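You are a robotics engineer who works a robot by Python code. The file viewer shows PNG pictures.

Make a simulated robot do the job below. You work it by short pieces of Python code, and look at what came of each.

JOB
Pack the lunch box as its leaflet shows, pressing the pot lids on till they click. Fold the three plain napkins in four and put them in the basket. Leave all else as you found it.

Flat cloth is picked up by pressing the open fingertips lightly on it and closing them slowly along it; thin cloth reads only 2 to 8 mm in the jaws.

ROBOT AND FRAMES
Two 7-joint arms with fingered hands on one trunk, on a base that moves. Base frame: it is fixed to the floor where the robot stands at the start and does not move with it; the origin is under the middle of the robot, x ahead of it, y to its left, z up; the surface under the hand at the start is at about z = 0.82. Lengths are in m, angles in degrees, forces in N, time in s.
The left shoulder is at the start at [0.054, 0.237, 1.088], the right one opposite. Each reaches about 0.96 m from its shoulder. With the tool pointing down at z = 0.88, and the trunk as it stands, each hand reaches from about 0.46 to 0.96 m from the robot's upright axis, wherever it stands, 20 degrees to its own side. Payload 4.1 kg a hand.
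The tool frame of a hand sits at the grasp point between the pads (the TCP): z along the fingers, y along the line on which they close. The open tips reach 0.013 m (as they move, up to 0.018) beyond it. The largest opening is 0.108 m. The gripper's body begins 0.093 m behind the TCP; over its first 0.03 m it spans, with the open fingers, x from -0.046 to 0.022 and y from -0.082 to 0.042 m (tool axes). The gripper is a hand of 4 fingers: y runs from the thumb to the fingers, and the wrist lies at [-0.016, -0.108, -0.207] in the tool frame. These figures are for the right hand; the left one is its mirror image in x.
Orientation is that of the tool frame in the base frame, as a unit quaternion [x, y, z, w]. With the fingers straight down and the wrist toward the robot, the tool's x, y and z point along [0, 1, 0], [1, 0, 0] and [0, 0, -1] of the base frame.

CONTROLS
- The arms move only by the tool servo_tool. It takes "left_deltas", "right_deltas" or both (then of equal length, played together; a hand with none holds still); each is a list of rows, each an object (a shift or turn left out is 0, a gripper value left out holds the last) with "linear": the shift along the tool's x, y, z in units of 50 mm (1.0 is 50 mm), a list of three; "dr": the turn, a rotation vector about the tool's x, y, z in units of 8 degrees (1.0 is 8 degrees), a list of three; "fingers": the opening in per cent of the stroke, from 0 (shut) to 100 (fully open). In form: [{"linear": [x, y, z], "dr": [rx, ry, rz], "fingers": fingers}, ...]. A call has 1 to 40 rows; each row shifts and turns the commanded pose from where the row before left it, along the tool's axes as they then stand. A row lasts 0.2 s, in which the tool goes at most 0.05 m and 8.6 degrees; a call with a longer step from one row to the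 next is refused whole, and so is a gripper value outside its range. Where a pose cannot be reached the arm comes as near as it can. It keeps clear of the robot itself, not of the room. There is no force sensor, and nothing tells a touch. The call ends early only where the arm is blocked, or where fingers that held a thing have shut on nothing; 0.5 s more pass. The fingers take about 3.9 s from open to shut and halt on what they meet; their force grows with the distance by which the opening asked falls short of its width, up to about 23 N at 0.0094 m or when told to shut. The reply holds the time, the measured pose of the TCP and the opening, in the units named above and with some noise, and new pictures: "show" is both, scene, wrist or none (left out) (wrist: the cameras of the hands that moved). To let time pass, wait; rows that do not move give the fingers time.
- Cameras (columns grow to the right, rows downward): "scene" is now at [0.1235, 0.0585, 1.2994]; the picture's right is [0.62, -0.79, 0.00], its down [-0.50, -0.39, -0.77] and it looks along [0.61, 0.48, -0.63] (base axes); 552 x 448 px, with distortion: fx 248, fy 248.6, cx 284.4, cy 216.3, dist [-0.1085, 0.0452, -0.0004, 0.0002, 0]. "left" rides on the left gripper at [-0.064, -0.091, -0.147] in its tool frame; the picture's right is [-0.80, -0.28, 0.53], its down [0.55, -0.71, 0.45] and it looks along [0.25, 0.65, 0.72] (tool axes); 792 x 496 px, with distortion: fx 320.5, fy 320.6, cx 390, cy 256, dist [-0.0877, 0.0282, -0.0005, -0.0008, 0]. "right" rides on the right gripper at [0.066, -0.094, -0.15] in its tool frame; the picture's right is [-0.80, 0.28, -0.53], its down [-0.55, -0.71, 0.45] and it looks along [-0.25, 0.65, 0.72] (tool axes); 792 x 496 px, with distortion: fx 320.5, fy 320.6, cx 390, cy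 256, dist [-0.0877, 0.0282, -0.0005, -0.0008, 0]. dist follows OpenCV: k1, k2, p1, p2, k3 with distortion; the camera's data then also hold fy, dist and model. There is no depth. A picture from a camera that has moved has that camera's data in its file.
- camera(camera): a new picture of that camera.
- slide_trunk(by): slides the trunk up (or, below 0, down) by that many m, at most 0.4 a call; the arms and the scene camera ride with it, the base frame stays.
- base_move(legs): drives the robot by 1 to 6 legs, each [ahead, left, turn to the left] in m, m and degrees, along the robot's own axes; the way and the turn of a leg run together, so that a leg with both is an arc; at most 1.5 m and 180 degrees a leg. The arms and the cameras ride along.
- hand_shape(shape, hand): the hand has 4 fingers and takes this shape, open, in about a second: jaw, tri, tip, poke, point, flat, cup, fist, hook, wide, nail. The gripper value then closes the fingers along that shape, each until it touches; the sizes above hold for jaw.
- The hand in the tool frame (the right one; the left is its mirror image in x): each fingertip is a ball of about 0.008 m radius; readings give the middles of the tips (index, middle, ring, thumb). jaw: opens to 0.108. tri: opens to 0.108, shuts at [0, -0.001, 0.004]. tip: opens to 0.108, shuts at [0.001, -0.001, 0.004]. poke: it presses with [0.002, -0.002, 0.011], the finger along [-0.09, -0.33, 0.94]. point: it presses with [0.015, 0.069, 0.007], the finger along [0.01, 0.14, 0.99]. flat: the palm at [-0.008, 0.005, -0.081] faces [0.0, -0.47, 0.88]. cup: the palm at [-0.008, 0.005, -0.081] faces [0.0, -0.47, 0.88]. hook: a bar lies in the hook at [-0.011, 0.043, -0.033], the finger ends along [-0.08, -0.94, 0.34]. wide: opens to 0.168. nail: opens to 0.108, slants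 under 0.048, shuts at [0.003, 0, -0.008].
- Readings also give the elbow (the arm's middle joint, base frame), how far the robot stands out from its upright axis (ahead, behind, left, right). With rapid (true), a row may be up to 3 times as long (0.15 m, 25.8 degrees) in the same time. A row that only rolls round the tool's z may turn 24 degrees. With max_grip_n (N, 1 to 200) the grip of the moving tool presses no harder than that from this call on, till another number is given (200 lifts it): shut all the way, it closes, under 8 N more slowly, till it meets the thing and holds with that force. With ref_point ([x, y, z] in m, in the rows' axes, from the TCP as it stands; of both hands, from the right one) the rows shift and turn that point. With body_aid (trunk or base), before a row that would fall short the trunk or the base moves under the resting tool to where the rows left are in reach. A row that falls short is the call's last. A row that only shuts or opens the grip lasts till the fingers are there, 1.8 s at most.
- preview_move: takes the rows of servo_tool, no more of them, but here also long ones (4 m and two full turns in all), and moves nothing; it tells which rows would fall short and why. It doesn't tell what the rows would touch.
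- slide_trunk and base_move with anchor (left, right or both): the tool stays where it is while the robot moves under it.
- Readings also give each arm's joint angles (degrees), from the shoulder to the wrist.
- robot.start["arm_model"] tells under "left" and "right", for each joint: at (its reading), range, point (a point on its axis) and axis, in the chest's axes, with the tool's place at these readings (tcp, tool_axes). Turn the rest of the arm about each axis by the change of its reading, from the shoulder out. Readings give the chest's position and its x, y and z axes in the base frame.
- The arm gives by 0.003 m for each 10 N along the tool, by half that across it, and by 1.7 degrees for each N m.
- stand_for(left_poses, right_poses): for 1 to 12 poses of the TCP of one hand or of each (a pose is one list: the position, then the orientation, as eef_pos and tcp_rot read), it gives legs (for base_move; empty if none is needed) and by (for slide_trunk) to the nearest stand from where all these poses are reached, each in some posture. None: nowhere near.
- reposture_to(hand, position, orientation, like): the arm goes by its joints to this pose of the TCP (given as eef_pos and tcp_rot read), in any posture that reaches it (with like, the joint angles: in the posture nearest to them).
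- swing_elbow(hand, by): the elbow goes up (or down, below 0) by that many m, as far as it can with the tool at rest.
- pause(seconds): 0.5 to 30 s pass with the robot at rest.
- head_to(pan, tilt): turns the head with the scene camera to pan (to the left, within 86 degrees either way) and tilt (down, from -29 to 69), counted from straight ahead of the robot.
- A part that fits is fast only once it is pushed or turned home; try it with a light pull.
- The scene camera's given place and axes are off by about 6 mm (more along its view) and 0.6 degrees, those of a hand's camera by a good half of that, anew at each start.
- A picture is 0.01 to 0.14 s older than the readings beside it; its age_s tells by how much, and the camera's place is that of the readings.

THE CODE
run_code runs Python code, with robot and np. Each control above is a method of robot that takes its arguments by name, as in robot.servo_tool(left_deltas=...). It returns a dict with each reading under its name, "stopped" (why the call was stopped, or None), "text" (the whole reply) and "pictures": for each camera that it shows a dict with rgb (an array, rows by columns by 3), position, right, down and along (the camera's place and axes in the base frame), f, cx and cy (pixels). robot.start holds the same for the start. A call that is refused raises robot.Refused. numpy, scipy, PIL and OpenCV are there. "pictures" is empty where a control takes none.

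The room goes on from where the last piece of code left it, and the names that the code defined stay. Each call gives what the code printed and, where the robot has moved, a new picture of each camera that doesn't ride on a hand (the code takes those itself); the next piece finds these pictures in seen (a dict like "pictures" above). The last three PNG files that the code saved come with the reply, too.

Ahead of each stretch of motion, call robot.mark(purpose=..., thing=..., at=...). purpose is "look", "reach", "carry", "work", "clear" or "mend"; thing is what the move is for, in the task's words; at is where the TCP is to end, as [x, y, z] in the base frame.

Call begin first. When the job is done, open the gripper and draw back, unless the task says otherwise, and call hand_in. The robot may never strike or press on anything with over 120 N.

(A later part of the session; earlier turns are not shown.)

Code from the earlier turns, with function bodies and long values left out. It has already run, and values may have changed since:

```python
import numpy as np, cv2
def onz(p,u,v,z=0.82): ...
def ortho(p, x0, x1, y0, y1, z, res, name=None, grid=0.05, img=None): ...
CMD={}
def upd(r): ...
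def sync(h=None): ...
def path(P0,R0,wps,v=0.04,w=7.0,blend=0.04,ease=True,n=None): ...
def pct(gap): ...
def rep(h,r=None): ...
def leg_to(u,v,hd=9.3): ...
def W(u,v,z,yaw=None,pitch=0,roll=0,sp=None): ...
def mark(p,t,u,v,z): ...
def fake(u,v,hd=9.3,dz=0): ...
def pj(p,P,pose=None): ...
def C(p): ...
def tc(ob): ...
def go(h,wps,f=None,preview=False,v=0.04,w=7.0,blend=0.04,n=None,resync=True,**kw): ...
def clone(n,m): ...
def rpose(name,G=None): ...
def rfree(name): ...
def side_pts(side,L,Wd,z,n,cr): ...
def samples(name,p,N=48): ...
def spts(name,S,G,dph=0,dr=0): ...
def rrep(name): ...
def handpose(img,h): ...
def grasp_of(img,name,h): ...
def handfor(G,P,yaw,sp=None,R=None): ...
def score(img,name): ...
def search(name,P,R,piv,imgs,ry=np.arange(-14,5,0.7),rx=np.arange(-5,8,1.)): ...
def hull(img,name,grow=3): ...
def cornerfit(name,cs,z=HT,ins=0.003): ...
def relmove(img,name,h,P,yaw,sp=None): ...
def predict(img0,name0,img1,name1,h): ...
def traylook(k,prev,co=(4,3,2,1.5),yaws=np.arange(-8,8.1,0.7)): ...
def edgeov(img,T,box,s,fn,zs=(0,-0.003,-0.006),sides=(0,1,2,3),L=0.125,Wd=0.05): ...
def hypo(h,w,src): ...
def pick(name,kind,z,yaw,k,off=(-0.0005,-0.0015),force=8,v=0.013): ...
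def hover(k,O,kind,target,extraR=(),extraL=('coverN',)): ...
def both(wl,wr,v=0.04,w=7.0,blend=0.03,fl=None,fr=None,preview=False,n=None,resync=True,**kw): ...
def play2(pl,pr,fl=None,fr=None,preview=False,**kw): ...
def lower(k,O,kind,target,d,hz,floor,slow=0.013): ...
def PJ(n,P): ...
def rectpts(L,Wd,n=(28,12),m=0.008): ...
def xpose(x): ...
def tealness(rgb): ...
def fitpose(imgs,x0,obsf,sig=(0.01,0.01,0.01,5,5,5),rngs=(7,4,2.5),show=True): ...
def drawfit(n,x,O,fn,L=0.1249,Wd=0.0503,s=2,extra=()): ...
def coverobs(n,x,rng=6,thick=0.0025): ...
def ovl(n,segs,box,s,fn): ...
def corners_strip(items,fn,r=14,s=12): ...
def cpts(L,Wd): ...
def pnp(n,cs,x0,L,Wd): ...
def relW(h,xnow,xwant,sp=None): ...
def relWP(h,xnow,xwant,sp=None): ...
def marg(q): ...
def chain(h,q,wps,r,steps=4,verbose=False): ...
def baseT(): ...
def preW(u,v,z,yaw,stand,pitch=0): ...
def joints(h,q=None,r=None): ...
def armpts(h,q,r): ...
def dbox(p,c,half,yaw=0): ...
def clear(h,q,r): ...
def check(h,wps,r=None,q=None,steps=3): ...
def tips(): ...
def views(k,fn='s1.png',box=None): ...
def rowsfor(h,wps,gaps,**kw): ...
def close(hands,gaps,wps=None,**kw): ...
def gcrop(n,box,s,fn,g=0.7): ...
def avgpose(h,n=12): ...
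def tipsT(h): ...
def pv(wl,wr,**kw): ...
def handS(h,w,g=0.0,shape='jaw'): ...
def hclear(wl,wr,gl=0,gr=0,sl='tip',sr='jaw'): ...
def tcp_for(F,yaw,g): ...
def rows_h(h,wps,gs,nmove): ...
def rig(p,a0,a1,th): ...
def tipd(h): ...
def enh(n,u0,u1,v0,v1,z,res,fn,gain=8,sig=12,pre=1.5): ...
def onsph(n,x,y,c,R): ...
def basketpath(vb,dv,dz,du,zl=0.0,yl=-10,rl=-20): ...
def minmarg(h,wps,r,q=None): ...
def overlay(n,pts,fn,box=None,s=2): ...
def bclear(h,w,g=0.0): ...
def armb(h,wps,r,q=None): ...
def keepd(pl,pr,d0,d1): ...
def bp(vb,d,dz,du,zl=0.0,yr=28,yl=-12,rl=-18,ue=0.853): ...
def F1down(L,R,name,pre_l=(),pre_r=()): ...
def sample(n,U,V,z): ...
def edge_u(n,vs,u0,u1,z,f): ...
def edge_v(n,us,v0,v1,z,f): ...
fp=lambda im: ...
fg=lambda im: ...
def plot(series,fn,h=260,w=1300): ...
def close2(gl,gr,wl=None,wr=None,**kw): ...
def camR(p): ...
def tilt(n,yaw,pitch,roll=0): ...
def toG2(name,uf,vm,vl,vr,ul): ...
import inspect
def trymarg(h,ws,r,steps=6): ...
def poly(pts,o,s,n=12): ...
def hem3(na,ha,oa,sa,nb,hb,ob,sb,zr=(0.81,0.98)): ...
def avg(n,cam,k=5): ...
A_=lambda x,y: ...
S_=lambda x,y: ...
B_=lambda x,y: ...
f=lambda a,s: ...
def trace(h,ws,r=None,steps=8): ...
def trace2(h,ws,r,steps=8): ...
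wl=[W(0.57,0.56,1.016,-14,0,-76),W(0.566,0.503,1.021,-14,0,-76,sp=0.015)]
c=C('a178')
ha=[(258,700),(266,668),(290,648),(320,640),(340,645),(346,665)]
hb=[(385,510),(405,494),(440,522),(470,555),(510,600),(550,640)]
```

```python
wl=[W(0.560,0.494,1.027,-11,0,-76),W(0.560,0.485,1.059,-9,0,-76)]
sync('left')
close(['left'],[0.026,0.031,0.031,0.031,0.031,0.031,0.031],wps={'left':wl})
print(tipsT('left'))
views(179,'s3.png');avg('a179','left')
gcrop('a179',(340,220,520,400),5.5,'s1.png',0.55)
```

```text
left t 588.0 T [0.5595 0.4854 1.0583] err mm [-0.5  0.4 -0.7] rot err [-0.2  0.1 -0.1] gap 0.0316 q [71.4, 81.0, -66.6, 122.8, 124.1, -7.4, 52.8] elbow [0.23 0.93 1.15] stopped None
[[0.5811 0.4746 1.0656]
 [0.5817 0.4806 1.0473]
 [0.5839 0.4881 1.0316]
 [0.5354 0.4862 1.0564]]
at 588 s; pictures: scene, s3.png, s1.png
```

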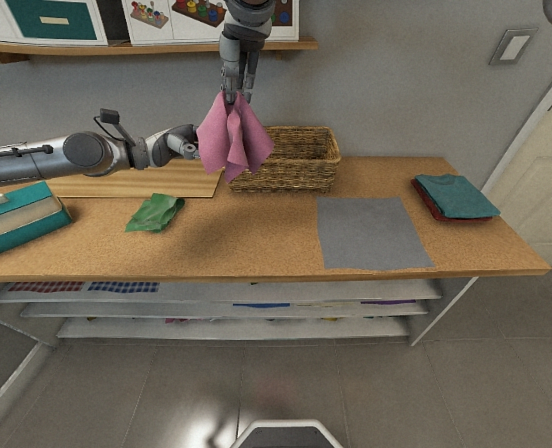

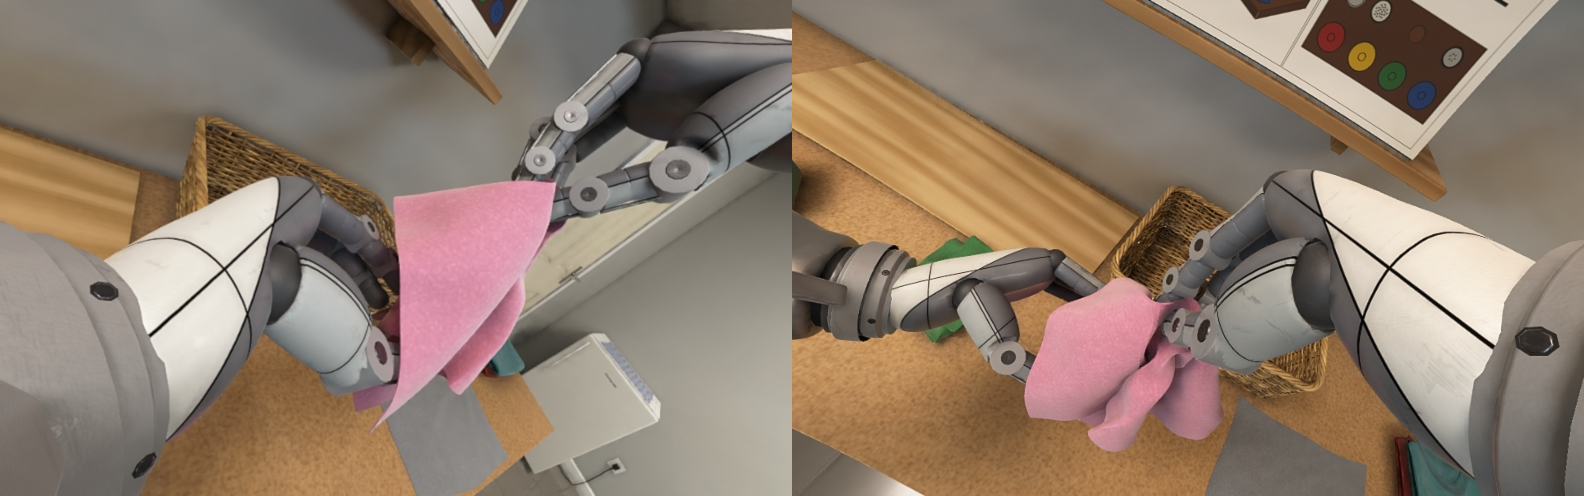

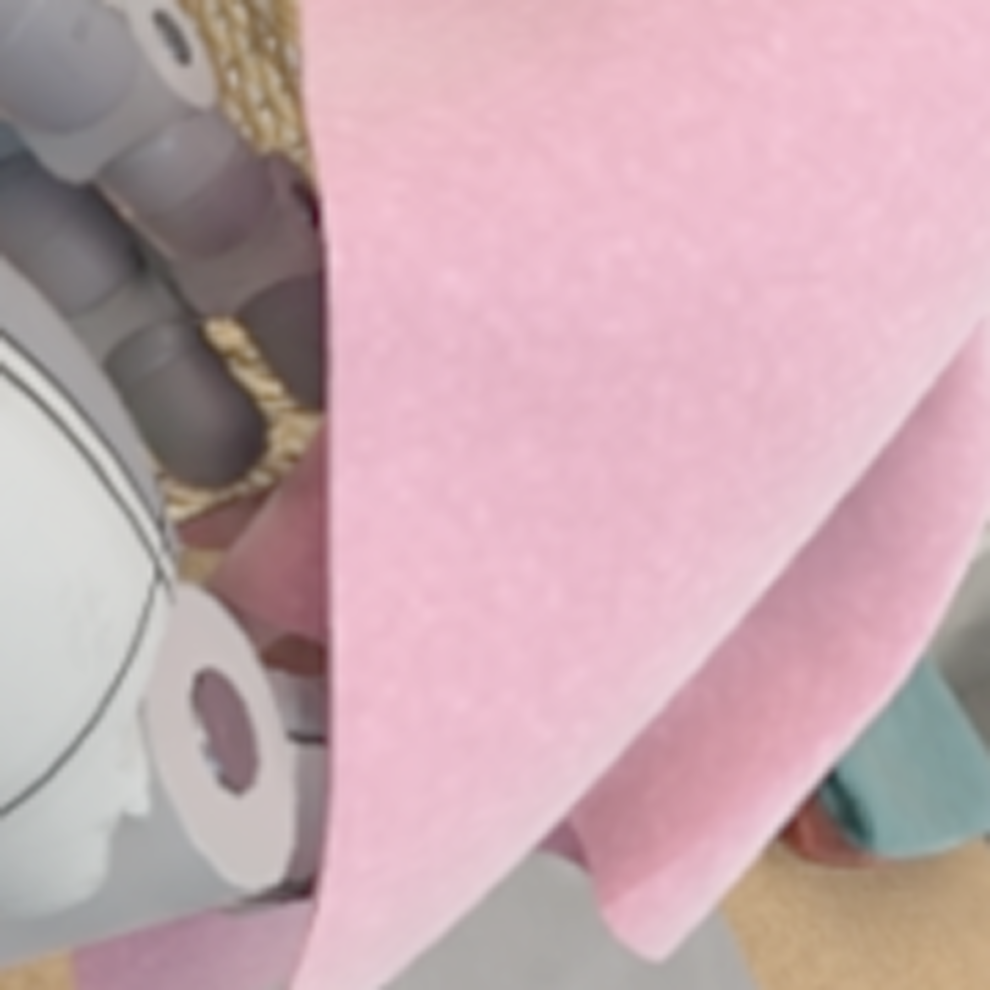

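```python
mark('work','pink napkin',0.552,0.482,1.066)
close(['left'],[0.031,0.027,0.022,0.017,0.012,0.007,0.002,0,0],wps={'left':[W(0.559,0.483,1.065,-12,0,-75),W(0.552,0.482,1.066,-14,0,-74)]})
print(tipd('left'))
views(180,'s3.png');avg('a180','left')
gcrop('a180',(340,220,520,400),5.5,'s1.png',0.55)
```

```text
left t 590.5 T [0.5517 0.482  1.0656] err mm [-0.3 -0.  -0.4] rot err [-0.2 -0.1 -0.2] gap 0.0087 q [65.3, 78.5, -55.1, 119.8, 128.5, -18.1, 46.7] elbow [0.24 0.93 1.13] stopped None
(array([[0.5618, 0.4736, 1.073 ],
       [0.563 , 0.4774, 1.0549],
       [0.5617, 0.4869, 1.0393],
       [0.5478, 0.4828, 1.0679]]), array([0.0175, 0.0207]))
at 592 s; pictures: scene, s3.png, s1.png
```

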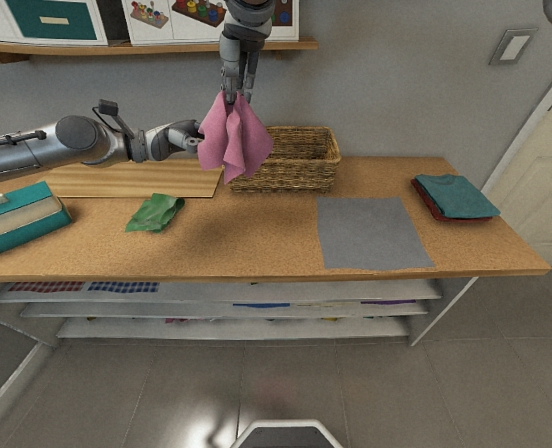

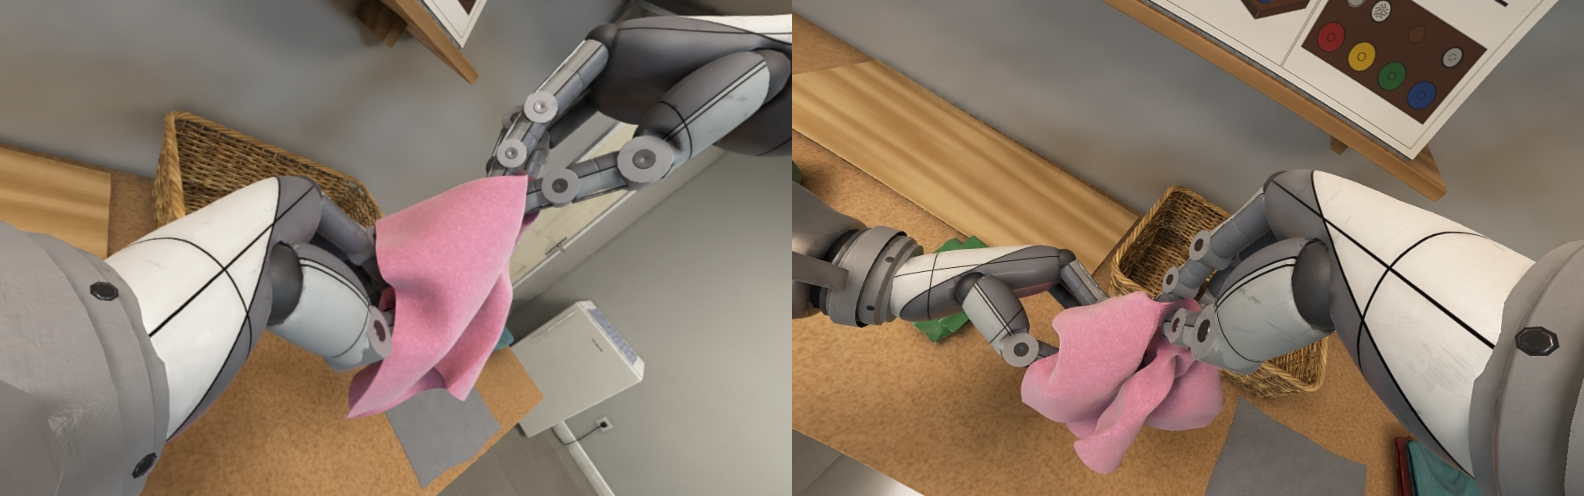

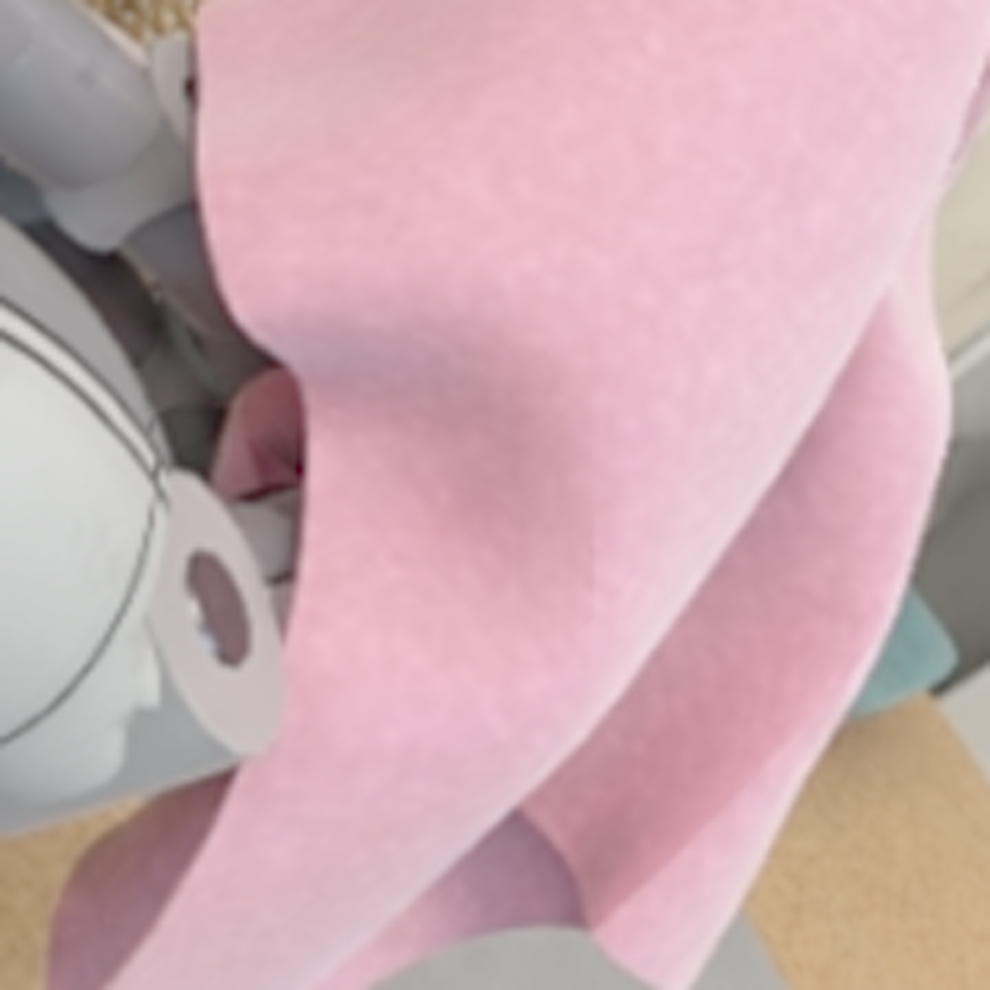

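```python
wr=[W(0.572,0.435,1.135,12,2,10),W(0.575,0.41,1.10,22,5,4)]
wl=[W(0.56,0.495,1.07,-14,0,-52),W(0.575,0.508,1.10,-12,0,-22)]
sync(); n=14
pr=path(*CMD['right'],wr,n=n); pl=path(*CMD['left'],wl,n=n)
d0=np.linalg.norm(CMD['left'][0]-CMD['right'][0]);print(d0)
pl=keepd(pl,pr,d0,0.098)
hc=[hclear(a,b,0.0,0.0,'jaw','jaw')[0] for a,b in zip(pl,pr)];print(hc)
for o_ in trace('left',wl):print(o_)
assert min(hc)>0.012
mark('work','pink napkin',0.575,0.41,1.10)
play2(pl,pr)
print(tipd('left')[1],tipd('right')[1])
views(181,'s3.png');avg('s181','scene')
gcrop('s181',(170,80,330,220),6,'s2.png',0.8)
```

```text
0.09823619495888458
[0.059, 0.058, 0.058, 0.058, 0.057, 0.056, 0.056, 0.056, 0.056, 0.055, 0.054, 0.052, 0.049, 0.047]
(23, 0.0, [82, 81, -68, 121, 107, -29, 60])
(23, 0.0, [98, 76, -74, 119, 91, -55, 67])
left t 595.0 T [0.5747 0.5069 1.1005] err mm [-0.3 -1.1  0.5] rot err [0.6 0.2 0. ] gap 0.0026 q [101.5, 75.6, -77.5, 119.2, 91.9, -54.2, 67.5] elbow [0.26 0.88 1.25] stopped None
right t 595.0 T [0.5746 0.4101 1.1004] err mm [-0.4  0.1  0.4] rot err [ 0.1 -0.2  0.2] gap 0.0 q [113.9, 47.4, -83.0, 89.9, -90.5, 60.7, -127.8] elbow [0.35 0.02 1.3 ] stopped None
[0.0175 0.0184] [0.0139 0.0167]
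at 596 s; pictures: scene, s3.png, s2.png
```

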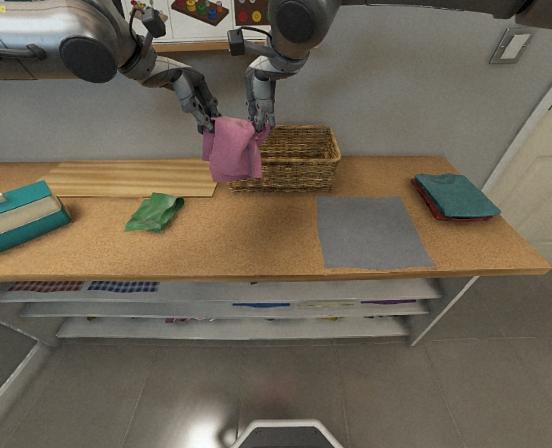

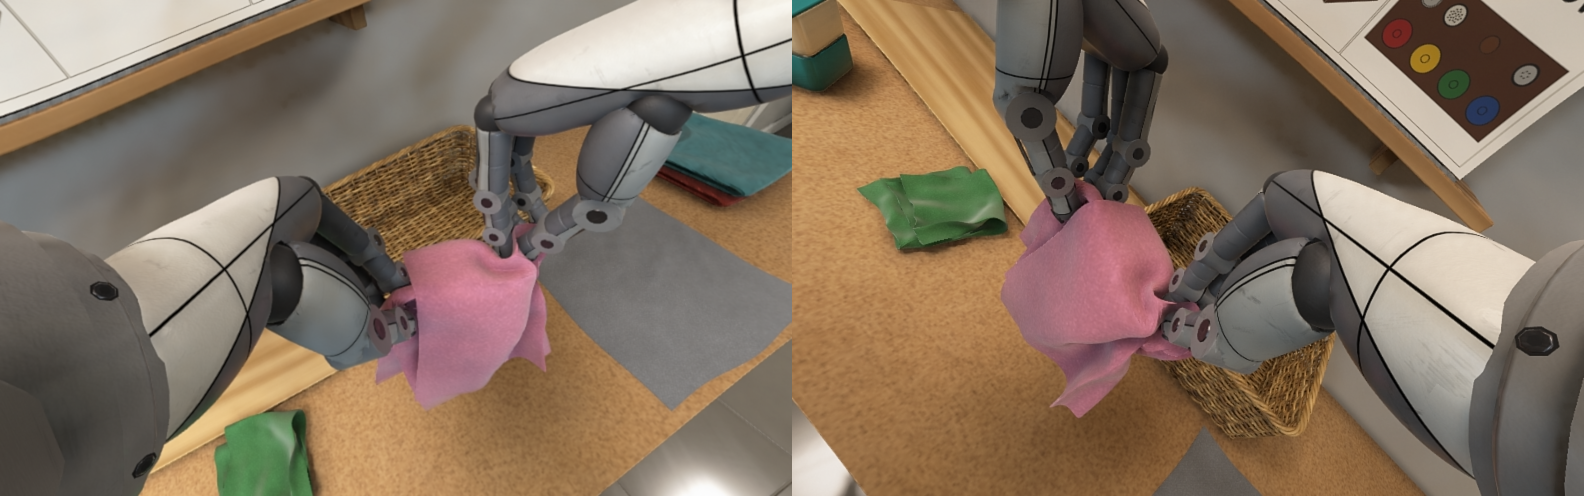

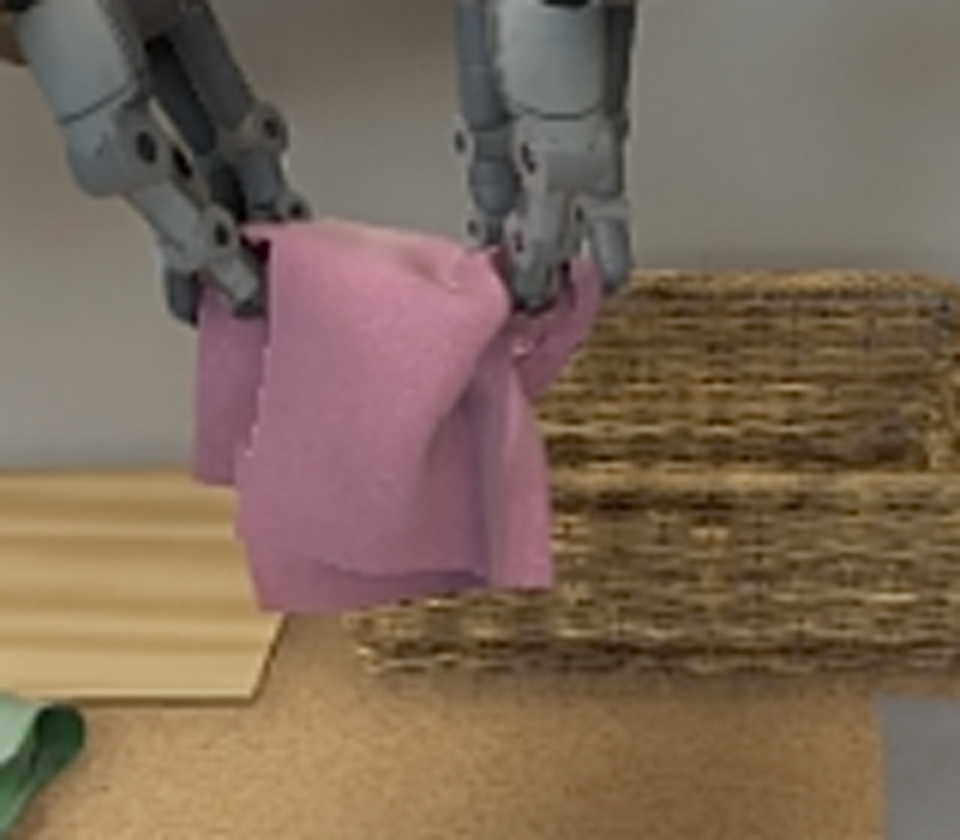

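```python
avg('a181','left');avg('b181','right')
gcrop('a181',(350,210,570,420),4.5,'s1.png',0.8)
gcrop('b181',(190,170,420,430),4,'s2.png',0.8)
S_=lambda x,y:(170+x/6,80+y/6)
tc([('a181',426,409),('s181',*S_(260,612))]); tc([('a181',376,382),('s181',*S_(195,480))]); tc([('a181',545,372),('s181',*S_(552,587)),('b181',287,417)]); tc([('a181',528,360),('s181',*S_(490,587)),('b181',260,405)]);
```

```text
[0.5492 0.5167 0.9778] [array([-1.3,  2.1]), array([ 0.9, -0.3])]
[0.5773 0.5399 1.0177] [array([-1.1,  1.6]), array([ 0.7, -0.2])]
[0.5257 0.4115 0.9983] [array([  1.9, -14.3]), array([-2.2,  1.4]), array([-9.7,  2.8])]
[0.5274 0.4272 1.001 ] [array([2.8, 5.6]), array([ 0.6, -0.1]), array([ 4.9, -5.2])]
at 596 s; pictures: s1.png, s2.png
```

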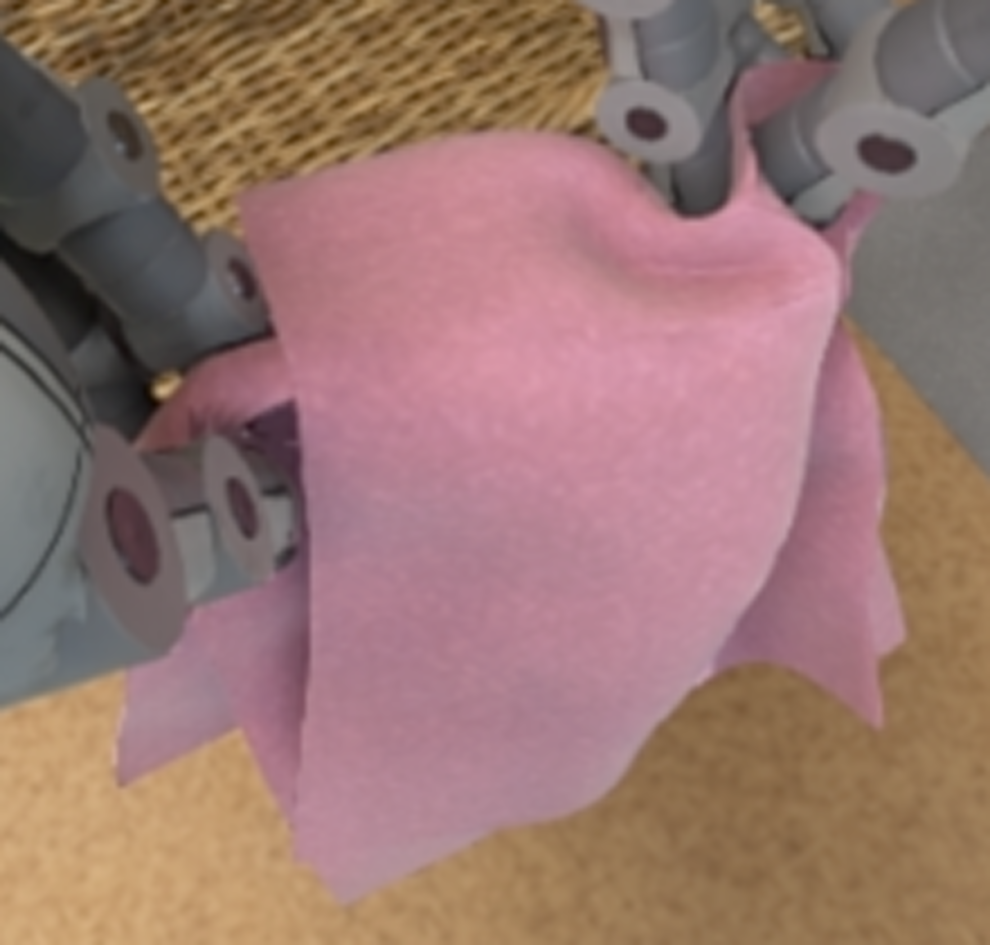

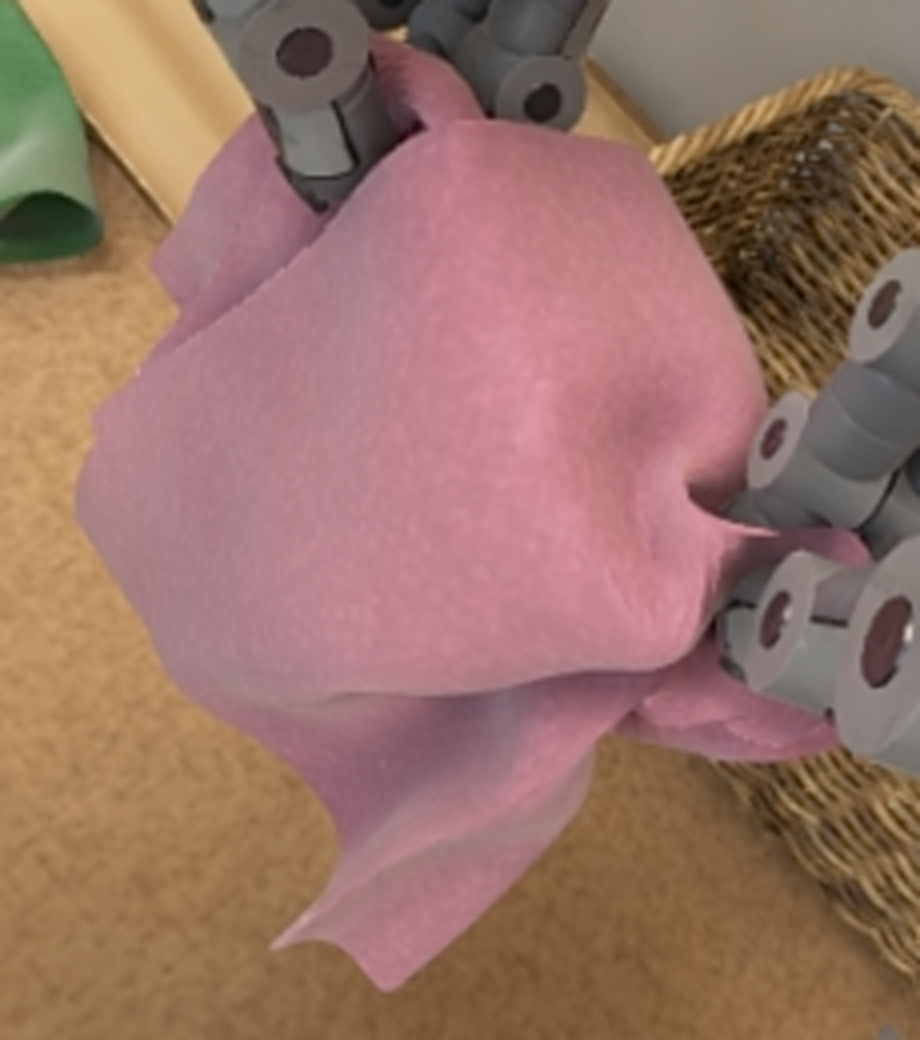

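```python
def lay(vb,d,ue=0.855,ze=0.853,dzl=0.003,yr=22,yl=-12,rl=-19,z0=1.05):
    R=[(0.675,z0,yr+2,12),(0.745,0.995,yr+2,14),(0.785,0.943,yr+1,12),(0.806,0.898,yr,8),(0.83,ze+0.015,yr,6),(ue,ze,yr,5)]
    Lp=[6,6,4,-2,-7,-10]
    wr=[W(u,vb,z,y,p,2) for u,z,y,p in R]; wl=[W(u,vb+d,z+dzl,yl,p,rl) for (u,z,_,_),p in zip(R,Lp)]
    return wl,wr
wl,wr=lay(0.278,0.105)
rf=fake(0.055,0.36)
print([bclear('left',w) for w in wl]);print([bclear('right',w) for w in wr]);print([hclear(a,b,0,0,'jaw','jaw')[0] for a,b in zip(wl,wr)])
print(armb('left',wl,rf));print(armb('right',wr,rf))
print('open',bclear('left',wl[-1],0.04),bclear('right',wr[-1],0.04))
```

```text
[(0.082, 24, 0.112), (0.041, 12, 0.097), (0.045, 11, 0.086), (0.041, 9, 0.074), (0.034, 22, 0.074), (0.007, 22, 0.079)]
[(0.088, 24, 0.111), (0.039, 12, 0.104), (0.037, 24, 0.124), (0.026, 9, 0.116), (0.019, 5, 0.114), (0.01, 5, 0.112)]
[0.055, 0.055, 0.055, 0.052, 0.05, 0.049]
[(20, 0.225, 0.168), (32, 0.151, 0.104), (42, 0.099, 0.067), (52, 0.07, 0.06), (62, 0.066, 0.072), (57, 0.062, 0.082)]
[(38, 0.23, 0.187), (40, 0.151, 0.135), (35, 0.096, 0.107), (30, 0.059, 0.105), (22, 0.034, 0.116), (14, 0.021, 0.115)]
open (-0.005, 22, 0.079) (0.0, 22, 0.112)
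at 596 s; pictures: none, as the robot has not moved
```

```python
mark('carry','pink napkin',0.855,0.278,0.853)
r=upd(robot.base_move(legs=[leg_to(0.055,0.36)])); sync(); print(baseT(), r['stopped']); rep('left');rep('right')
wl,wr=lay(0.278,0.105)
wr0=[W(0.668,0.32,1.095,24,10,2),W(0.668,0.278,1.045,24,12,2),wr[1]]
wl0=[W(0.668,0.423,1.098,-12,5,-20),W(0.668,0.383,1.048,-12,6,-19),wl[1]]
n=14
pr=path(*CMD['right'],wr0,n=n,blend=0.03); pl=path(*CMD['left'],wl0,n=n,blend=0.03)
d0=np.linalg.norm(CMD['left'][0]-CMD['right'][0]); pl=keepd(pl,pr,d0,0.105)
print(min(hclear(a,b,0,0,'jaw','jaw')[0] for a,b in zip(pl,pr)),min(bclear('left',a)[0] for a in pl),min(bclear('right',a)[0] for a in pr))
play2(pl,pr)
print(tipd('left')[1],tipd('right')[1])
views(182,'s3.png');avg('s182','scene')
gcrop('s182',(200,80,380,230),6,'s2.png',0.8)
```

```text
(np.float64(0.05841353908425275), np.float64(0.364754586608109), -0.10000000000000142) None
left t 598.2 T [0.6807 0.5026 1.1007] err mm [0. 0. 0.] rot err [0. 0. 0.] gap 0.002 q [101.5, 75.6, -77.4, 119.3, 91.9, -54.2, 67.5] elbow [0.37 0.87 1.25] stopped None
right t 598.2 T [0.6812 0.406  1.1011] err mm [0. 0. 0.] rot err [0. 0. 0.] gap 0.0 q [113.9, 47.3, -82.9, 89.8, -90.4, 60.7, -127.9] elbow [0.46 0.02 1.3 ] stopped None
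0.046 0.041 0.039
left t 602.3 T [0.7444 0.3795 0.9967] err mm [-0.6 -3.5 -1.3] rot err [ 0.  -0.   0.1] gap 0.0018 q [94.1, 55.1, -84.7, 113.3, 59.0, -50.6, 90.0] elbow [0.47 0.79 1.19] stopped None
right t 602.3 T [0.7452 0.2772 0.9945] err mm [ 0.2 -0.8 -0.5] rot err [0.  0.2 0.3] gap 0.0 q [99.3, 61.2, -86.2, 97.8, -105.8, 42.9, -132.1] elbow [ 0.44 -0.09  1.23] stopped None
[0.0174 0.0181] [0.0147 0.0167]
at 603 s; pictures: scene, s3.png, s2.png
```

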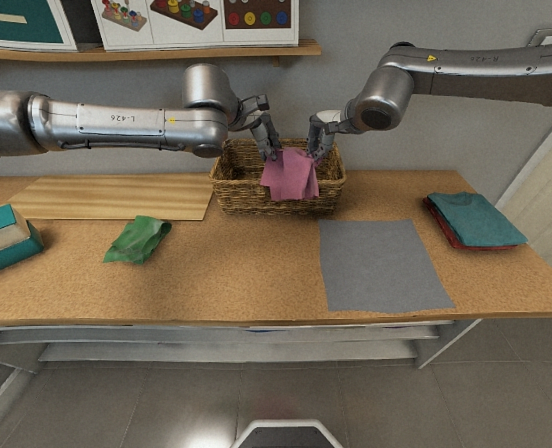

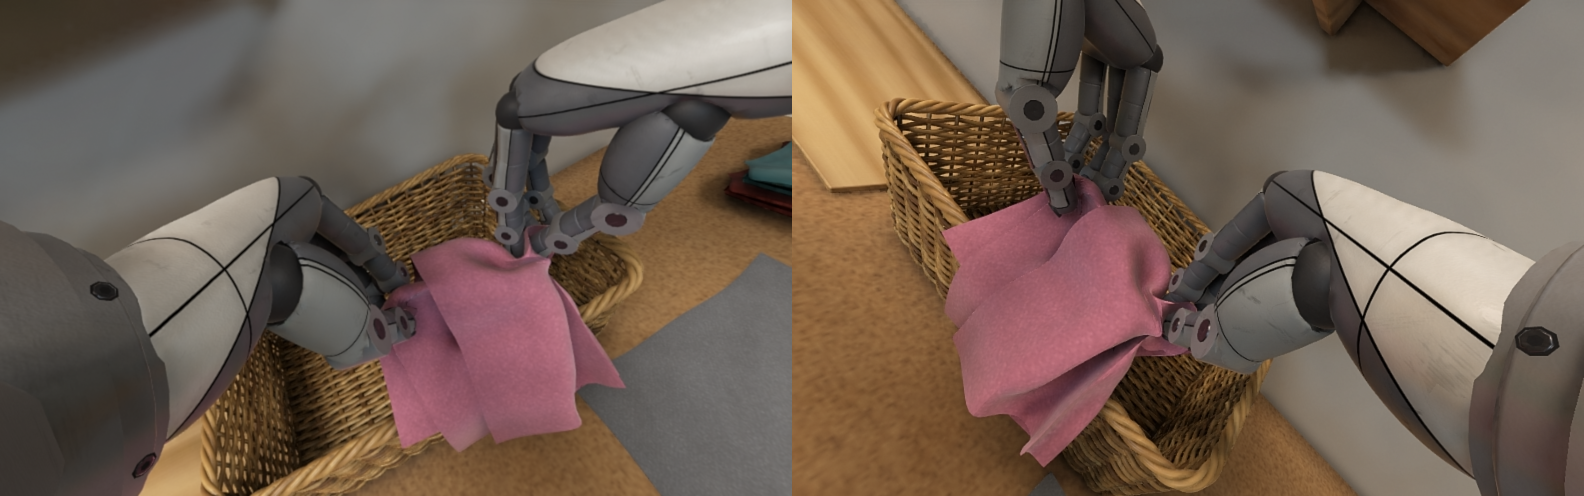

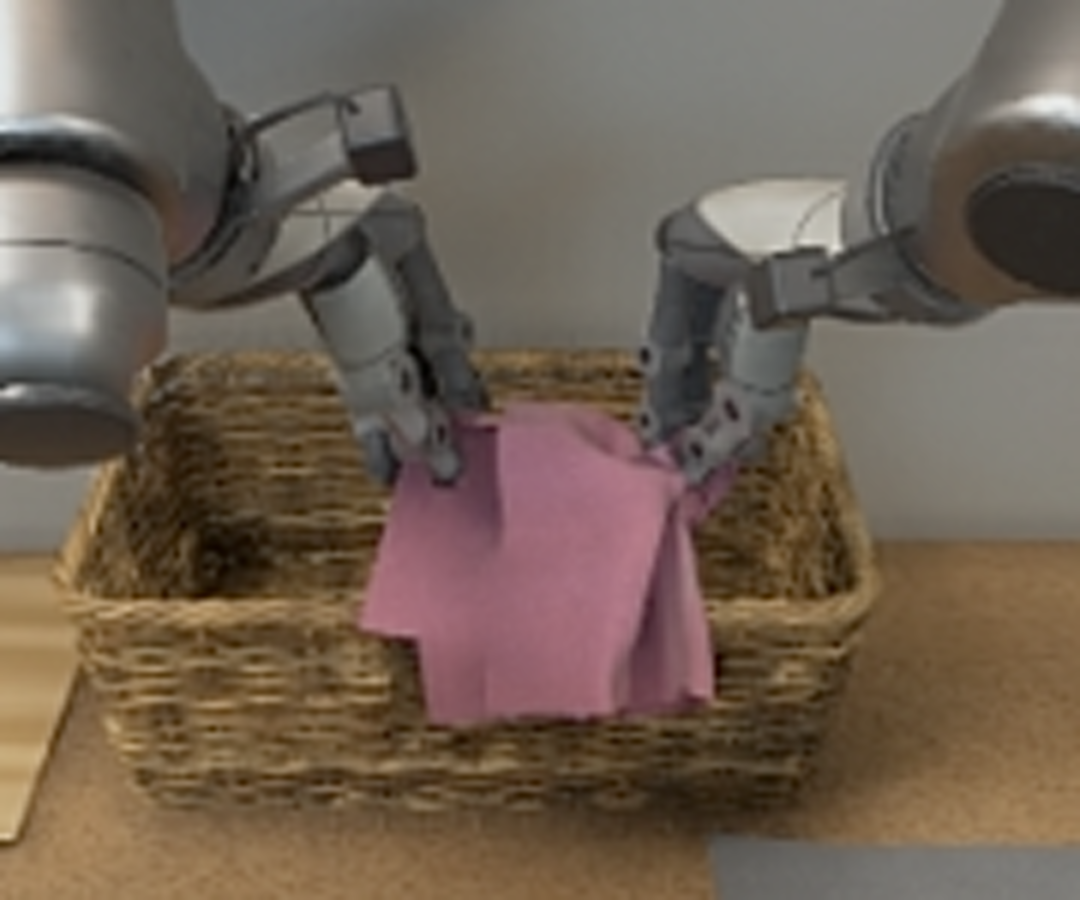

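```python
wl,wr=lay(0.272,0.108)
wl[-1]=W(0.849,0.38,0.856,-12,-10,-19); wl[-2]=W(0.827,0.38,0.871,-12,-7,-19)
sync(); n=14
pr=path(*CMD['right'],wr[2:],n=n,blend=0.02); pl=path(*CMD['left'],wl[2:],n=n,blend=0.02)
print(min(hclear(a,b,0,0,'jaw','jaw')[0] for a,b in zip(pl,pr)),[bclear('left',a)[0] for a in pl],[bclear('right',a)[0] for a in pr])
play2(pl,pr)
print(tipd('left')[1],tipd('right')[1])
views(183,'s3.png');avg('s183','scene')
gcrop('s183',(200,80,380,230),6,'s2.png',0.7)
```

```text
0.052 [0.038, 0.037, 0.039, 0.04, 0.043, 0.045, 0.041, 0.04, 0.043, 0.048, 0.043, 0.032, 0.019, 0.012] [0.036, 0.036, 0.036, 0.034, 0.031, 0.029, 0.027, 0.024, 0.02, 0.017, 0.016, 0.013, 0.008, 0.005]
left t 606.1 T [0.85   0.3797 0.8562] err mm [ 1.  -0.3  0.2] rot err [-0.1 -0.2 -0.1] gap 0.001 q [87.5, 35.8, -85.6, 72.9, 90.0, -46.2, 49.2] elbow [0.52 0.69 1.12] stopped None
right t 606.1 T [0.8556 0.273  0.8541] err mm [0.6 1.  1.1] rot err [ 0.3 -0.1  0. ] gap 0.0 q [86.3, 43.8, -87.1, 65.1, -93.7, 38.2, -156.6] elbow [ 0.5  -0.02  1.12] stopped None
[0.0187 0.0176] [0.0127 0.0148]
at 606 s; pictures: scene, s3.png, s2.png
```

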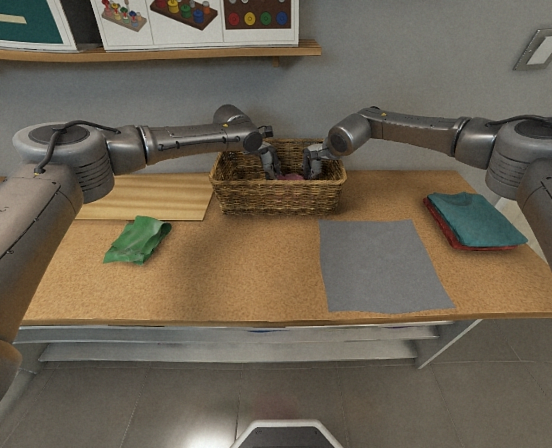

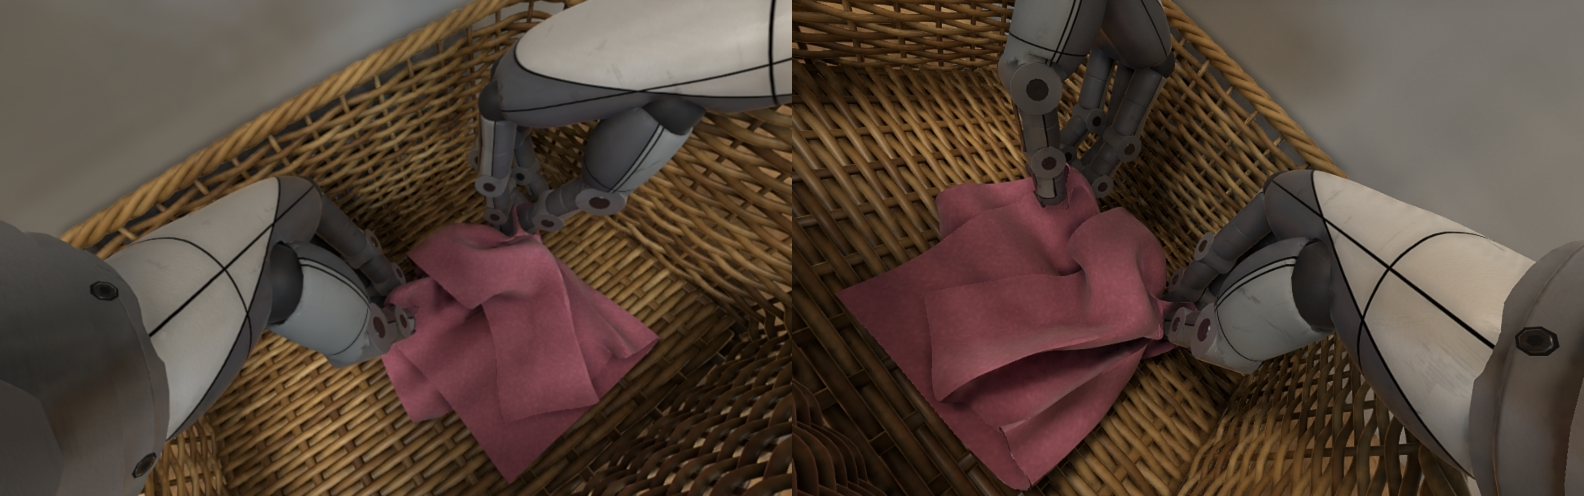

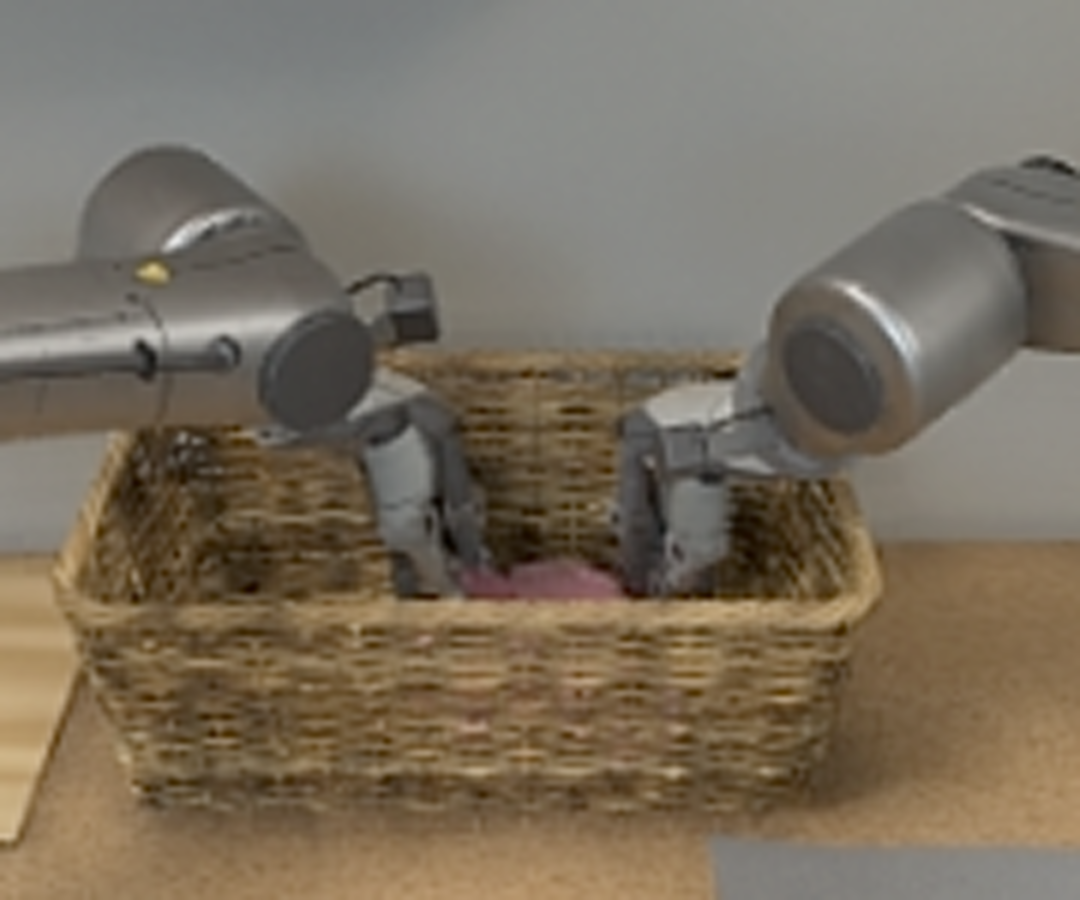

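```python
avg('a183','left');avg('b183','right')
gcrop('a183',(350,190,680,496),3.2,'s1.png',0.6)
gcrop('b183',(30,150,420,496),2.8,'s2.png',0.6)
print('inner near');tc([('a183',508,483),('b183',45,292)]);print('outer near');tc([('a183',501,418),('b183',133,293)]);print('outer pleat');tc([('a183',598,400),('b183',145,402)]);print('fold');tc([('a183',658,336),('b183',237,490)])
print('inner far',onz(C('a183'),410,422,0.828))
ortho(C('a183'),0.70,0.92,0.2,0.46,0.83,0.0003,'s3.png',0.02);
```

```text
inner near
[0.7471 0.3804 0.8303] [array([-0.7, -2.1]), array([-3.6,  0.3])]
outer near
[0.7717 0.3628 0.8317] [array([0.1, 0.4]), array([ 0.6, -0.1])]
outer pleat
[0.7499 0.3175 0.8411] [array([-0.4, -0.9]), array([-1.5,  0.4])]
fold
[0.7536 0.2714 0.849 ] [array([0., 0.]), array([ 0., -0.])]
inner far [0.80006034 0.40619018 0.828     ]
at 606 s; pictures: s1.png, s2.png, s3.png
```

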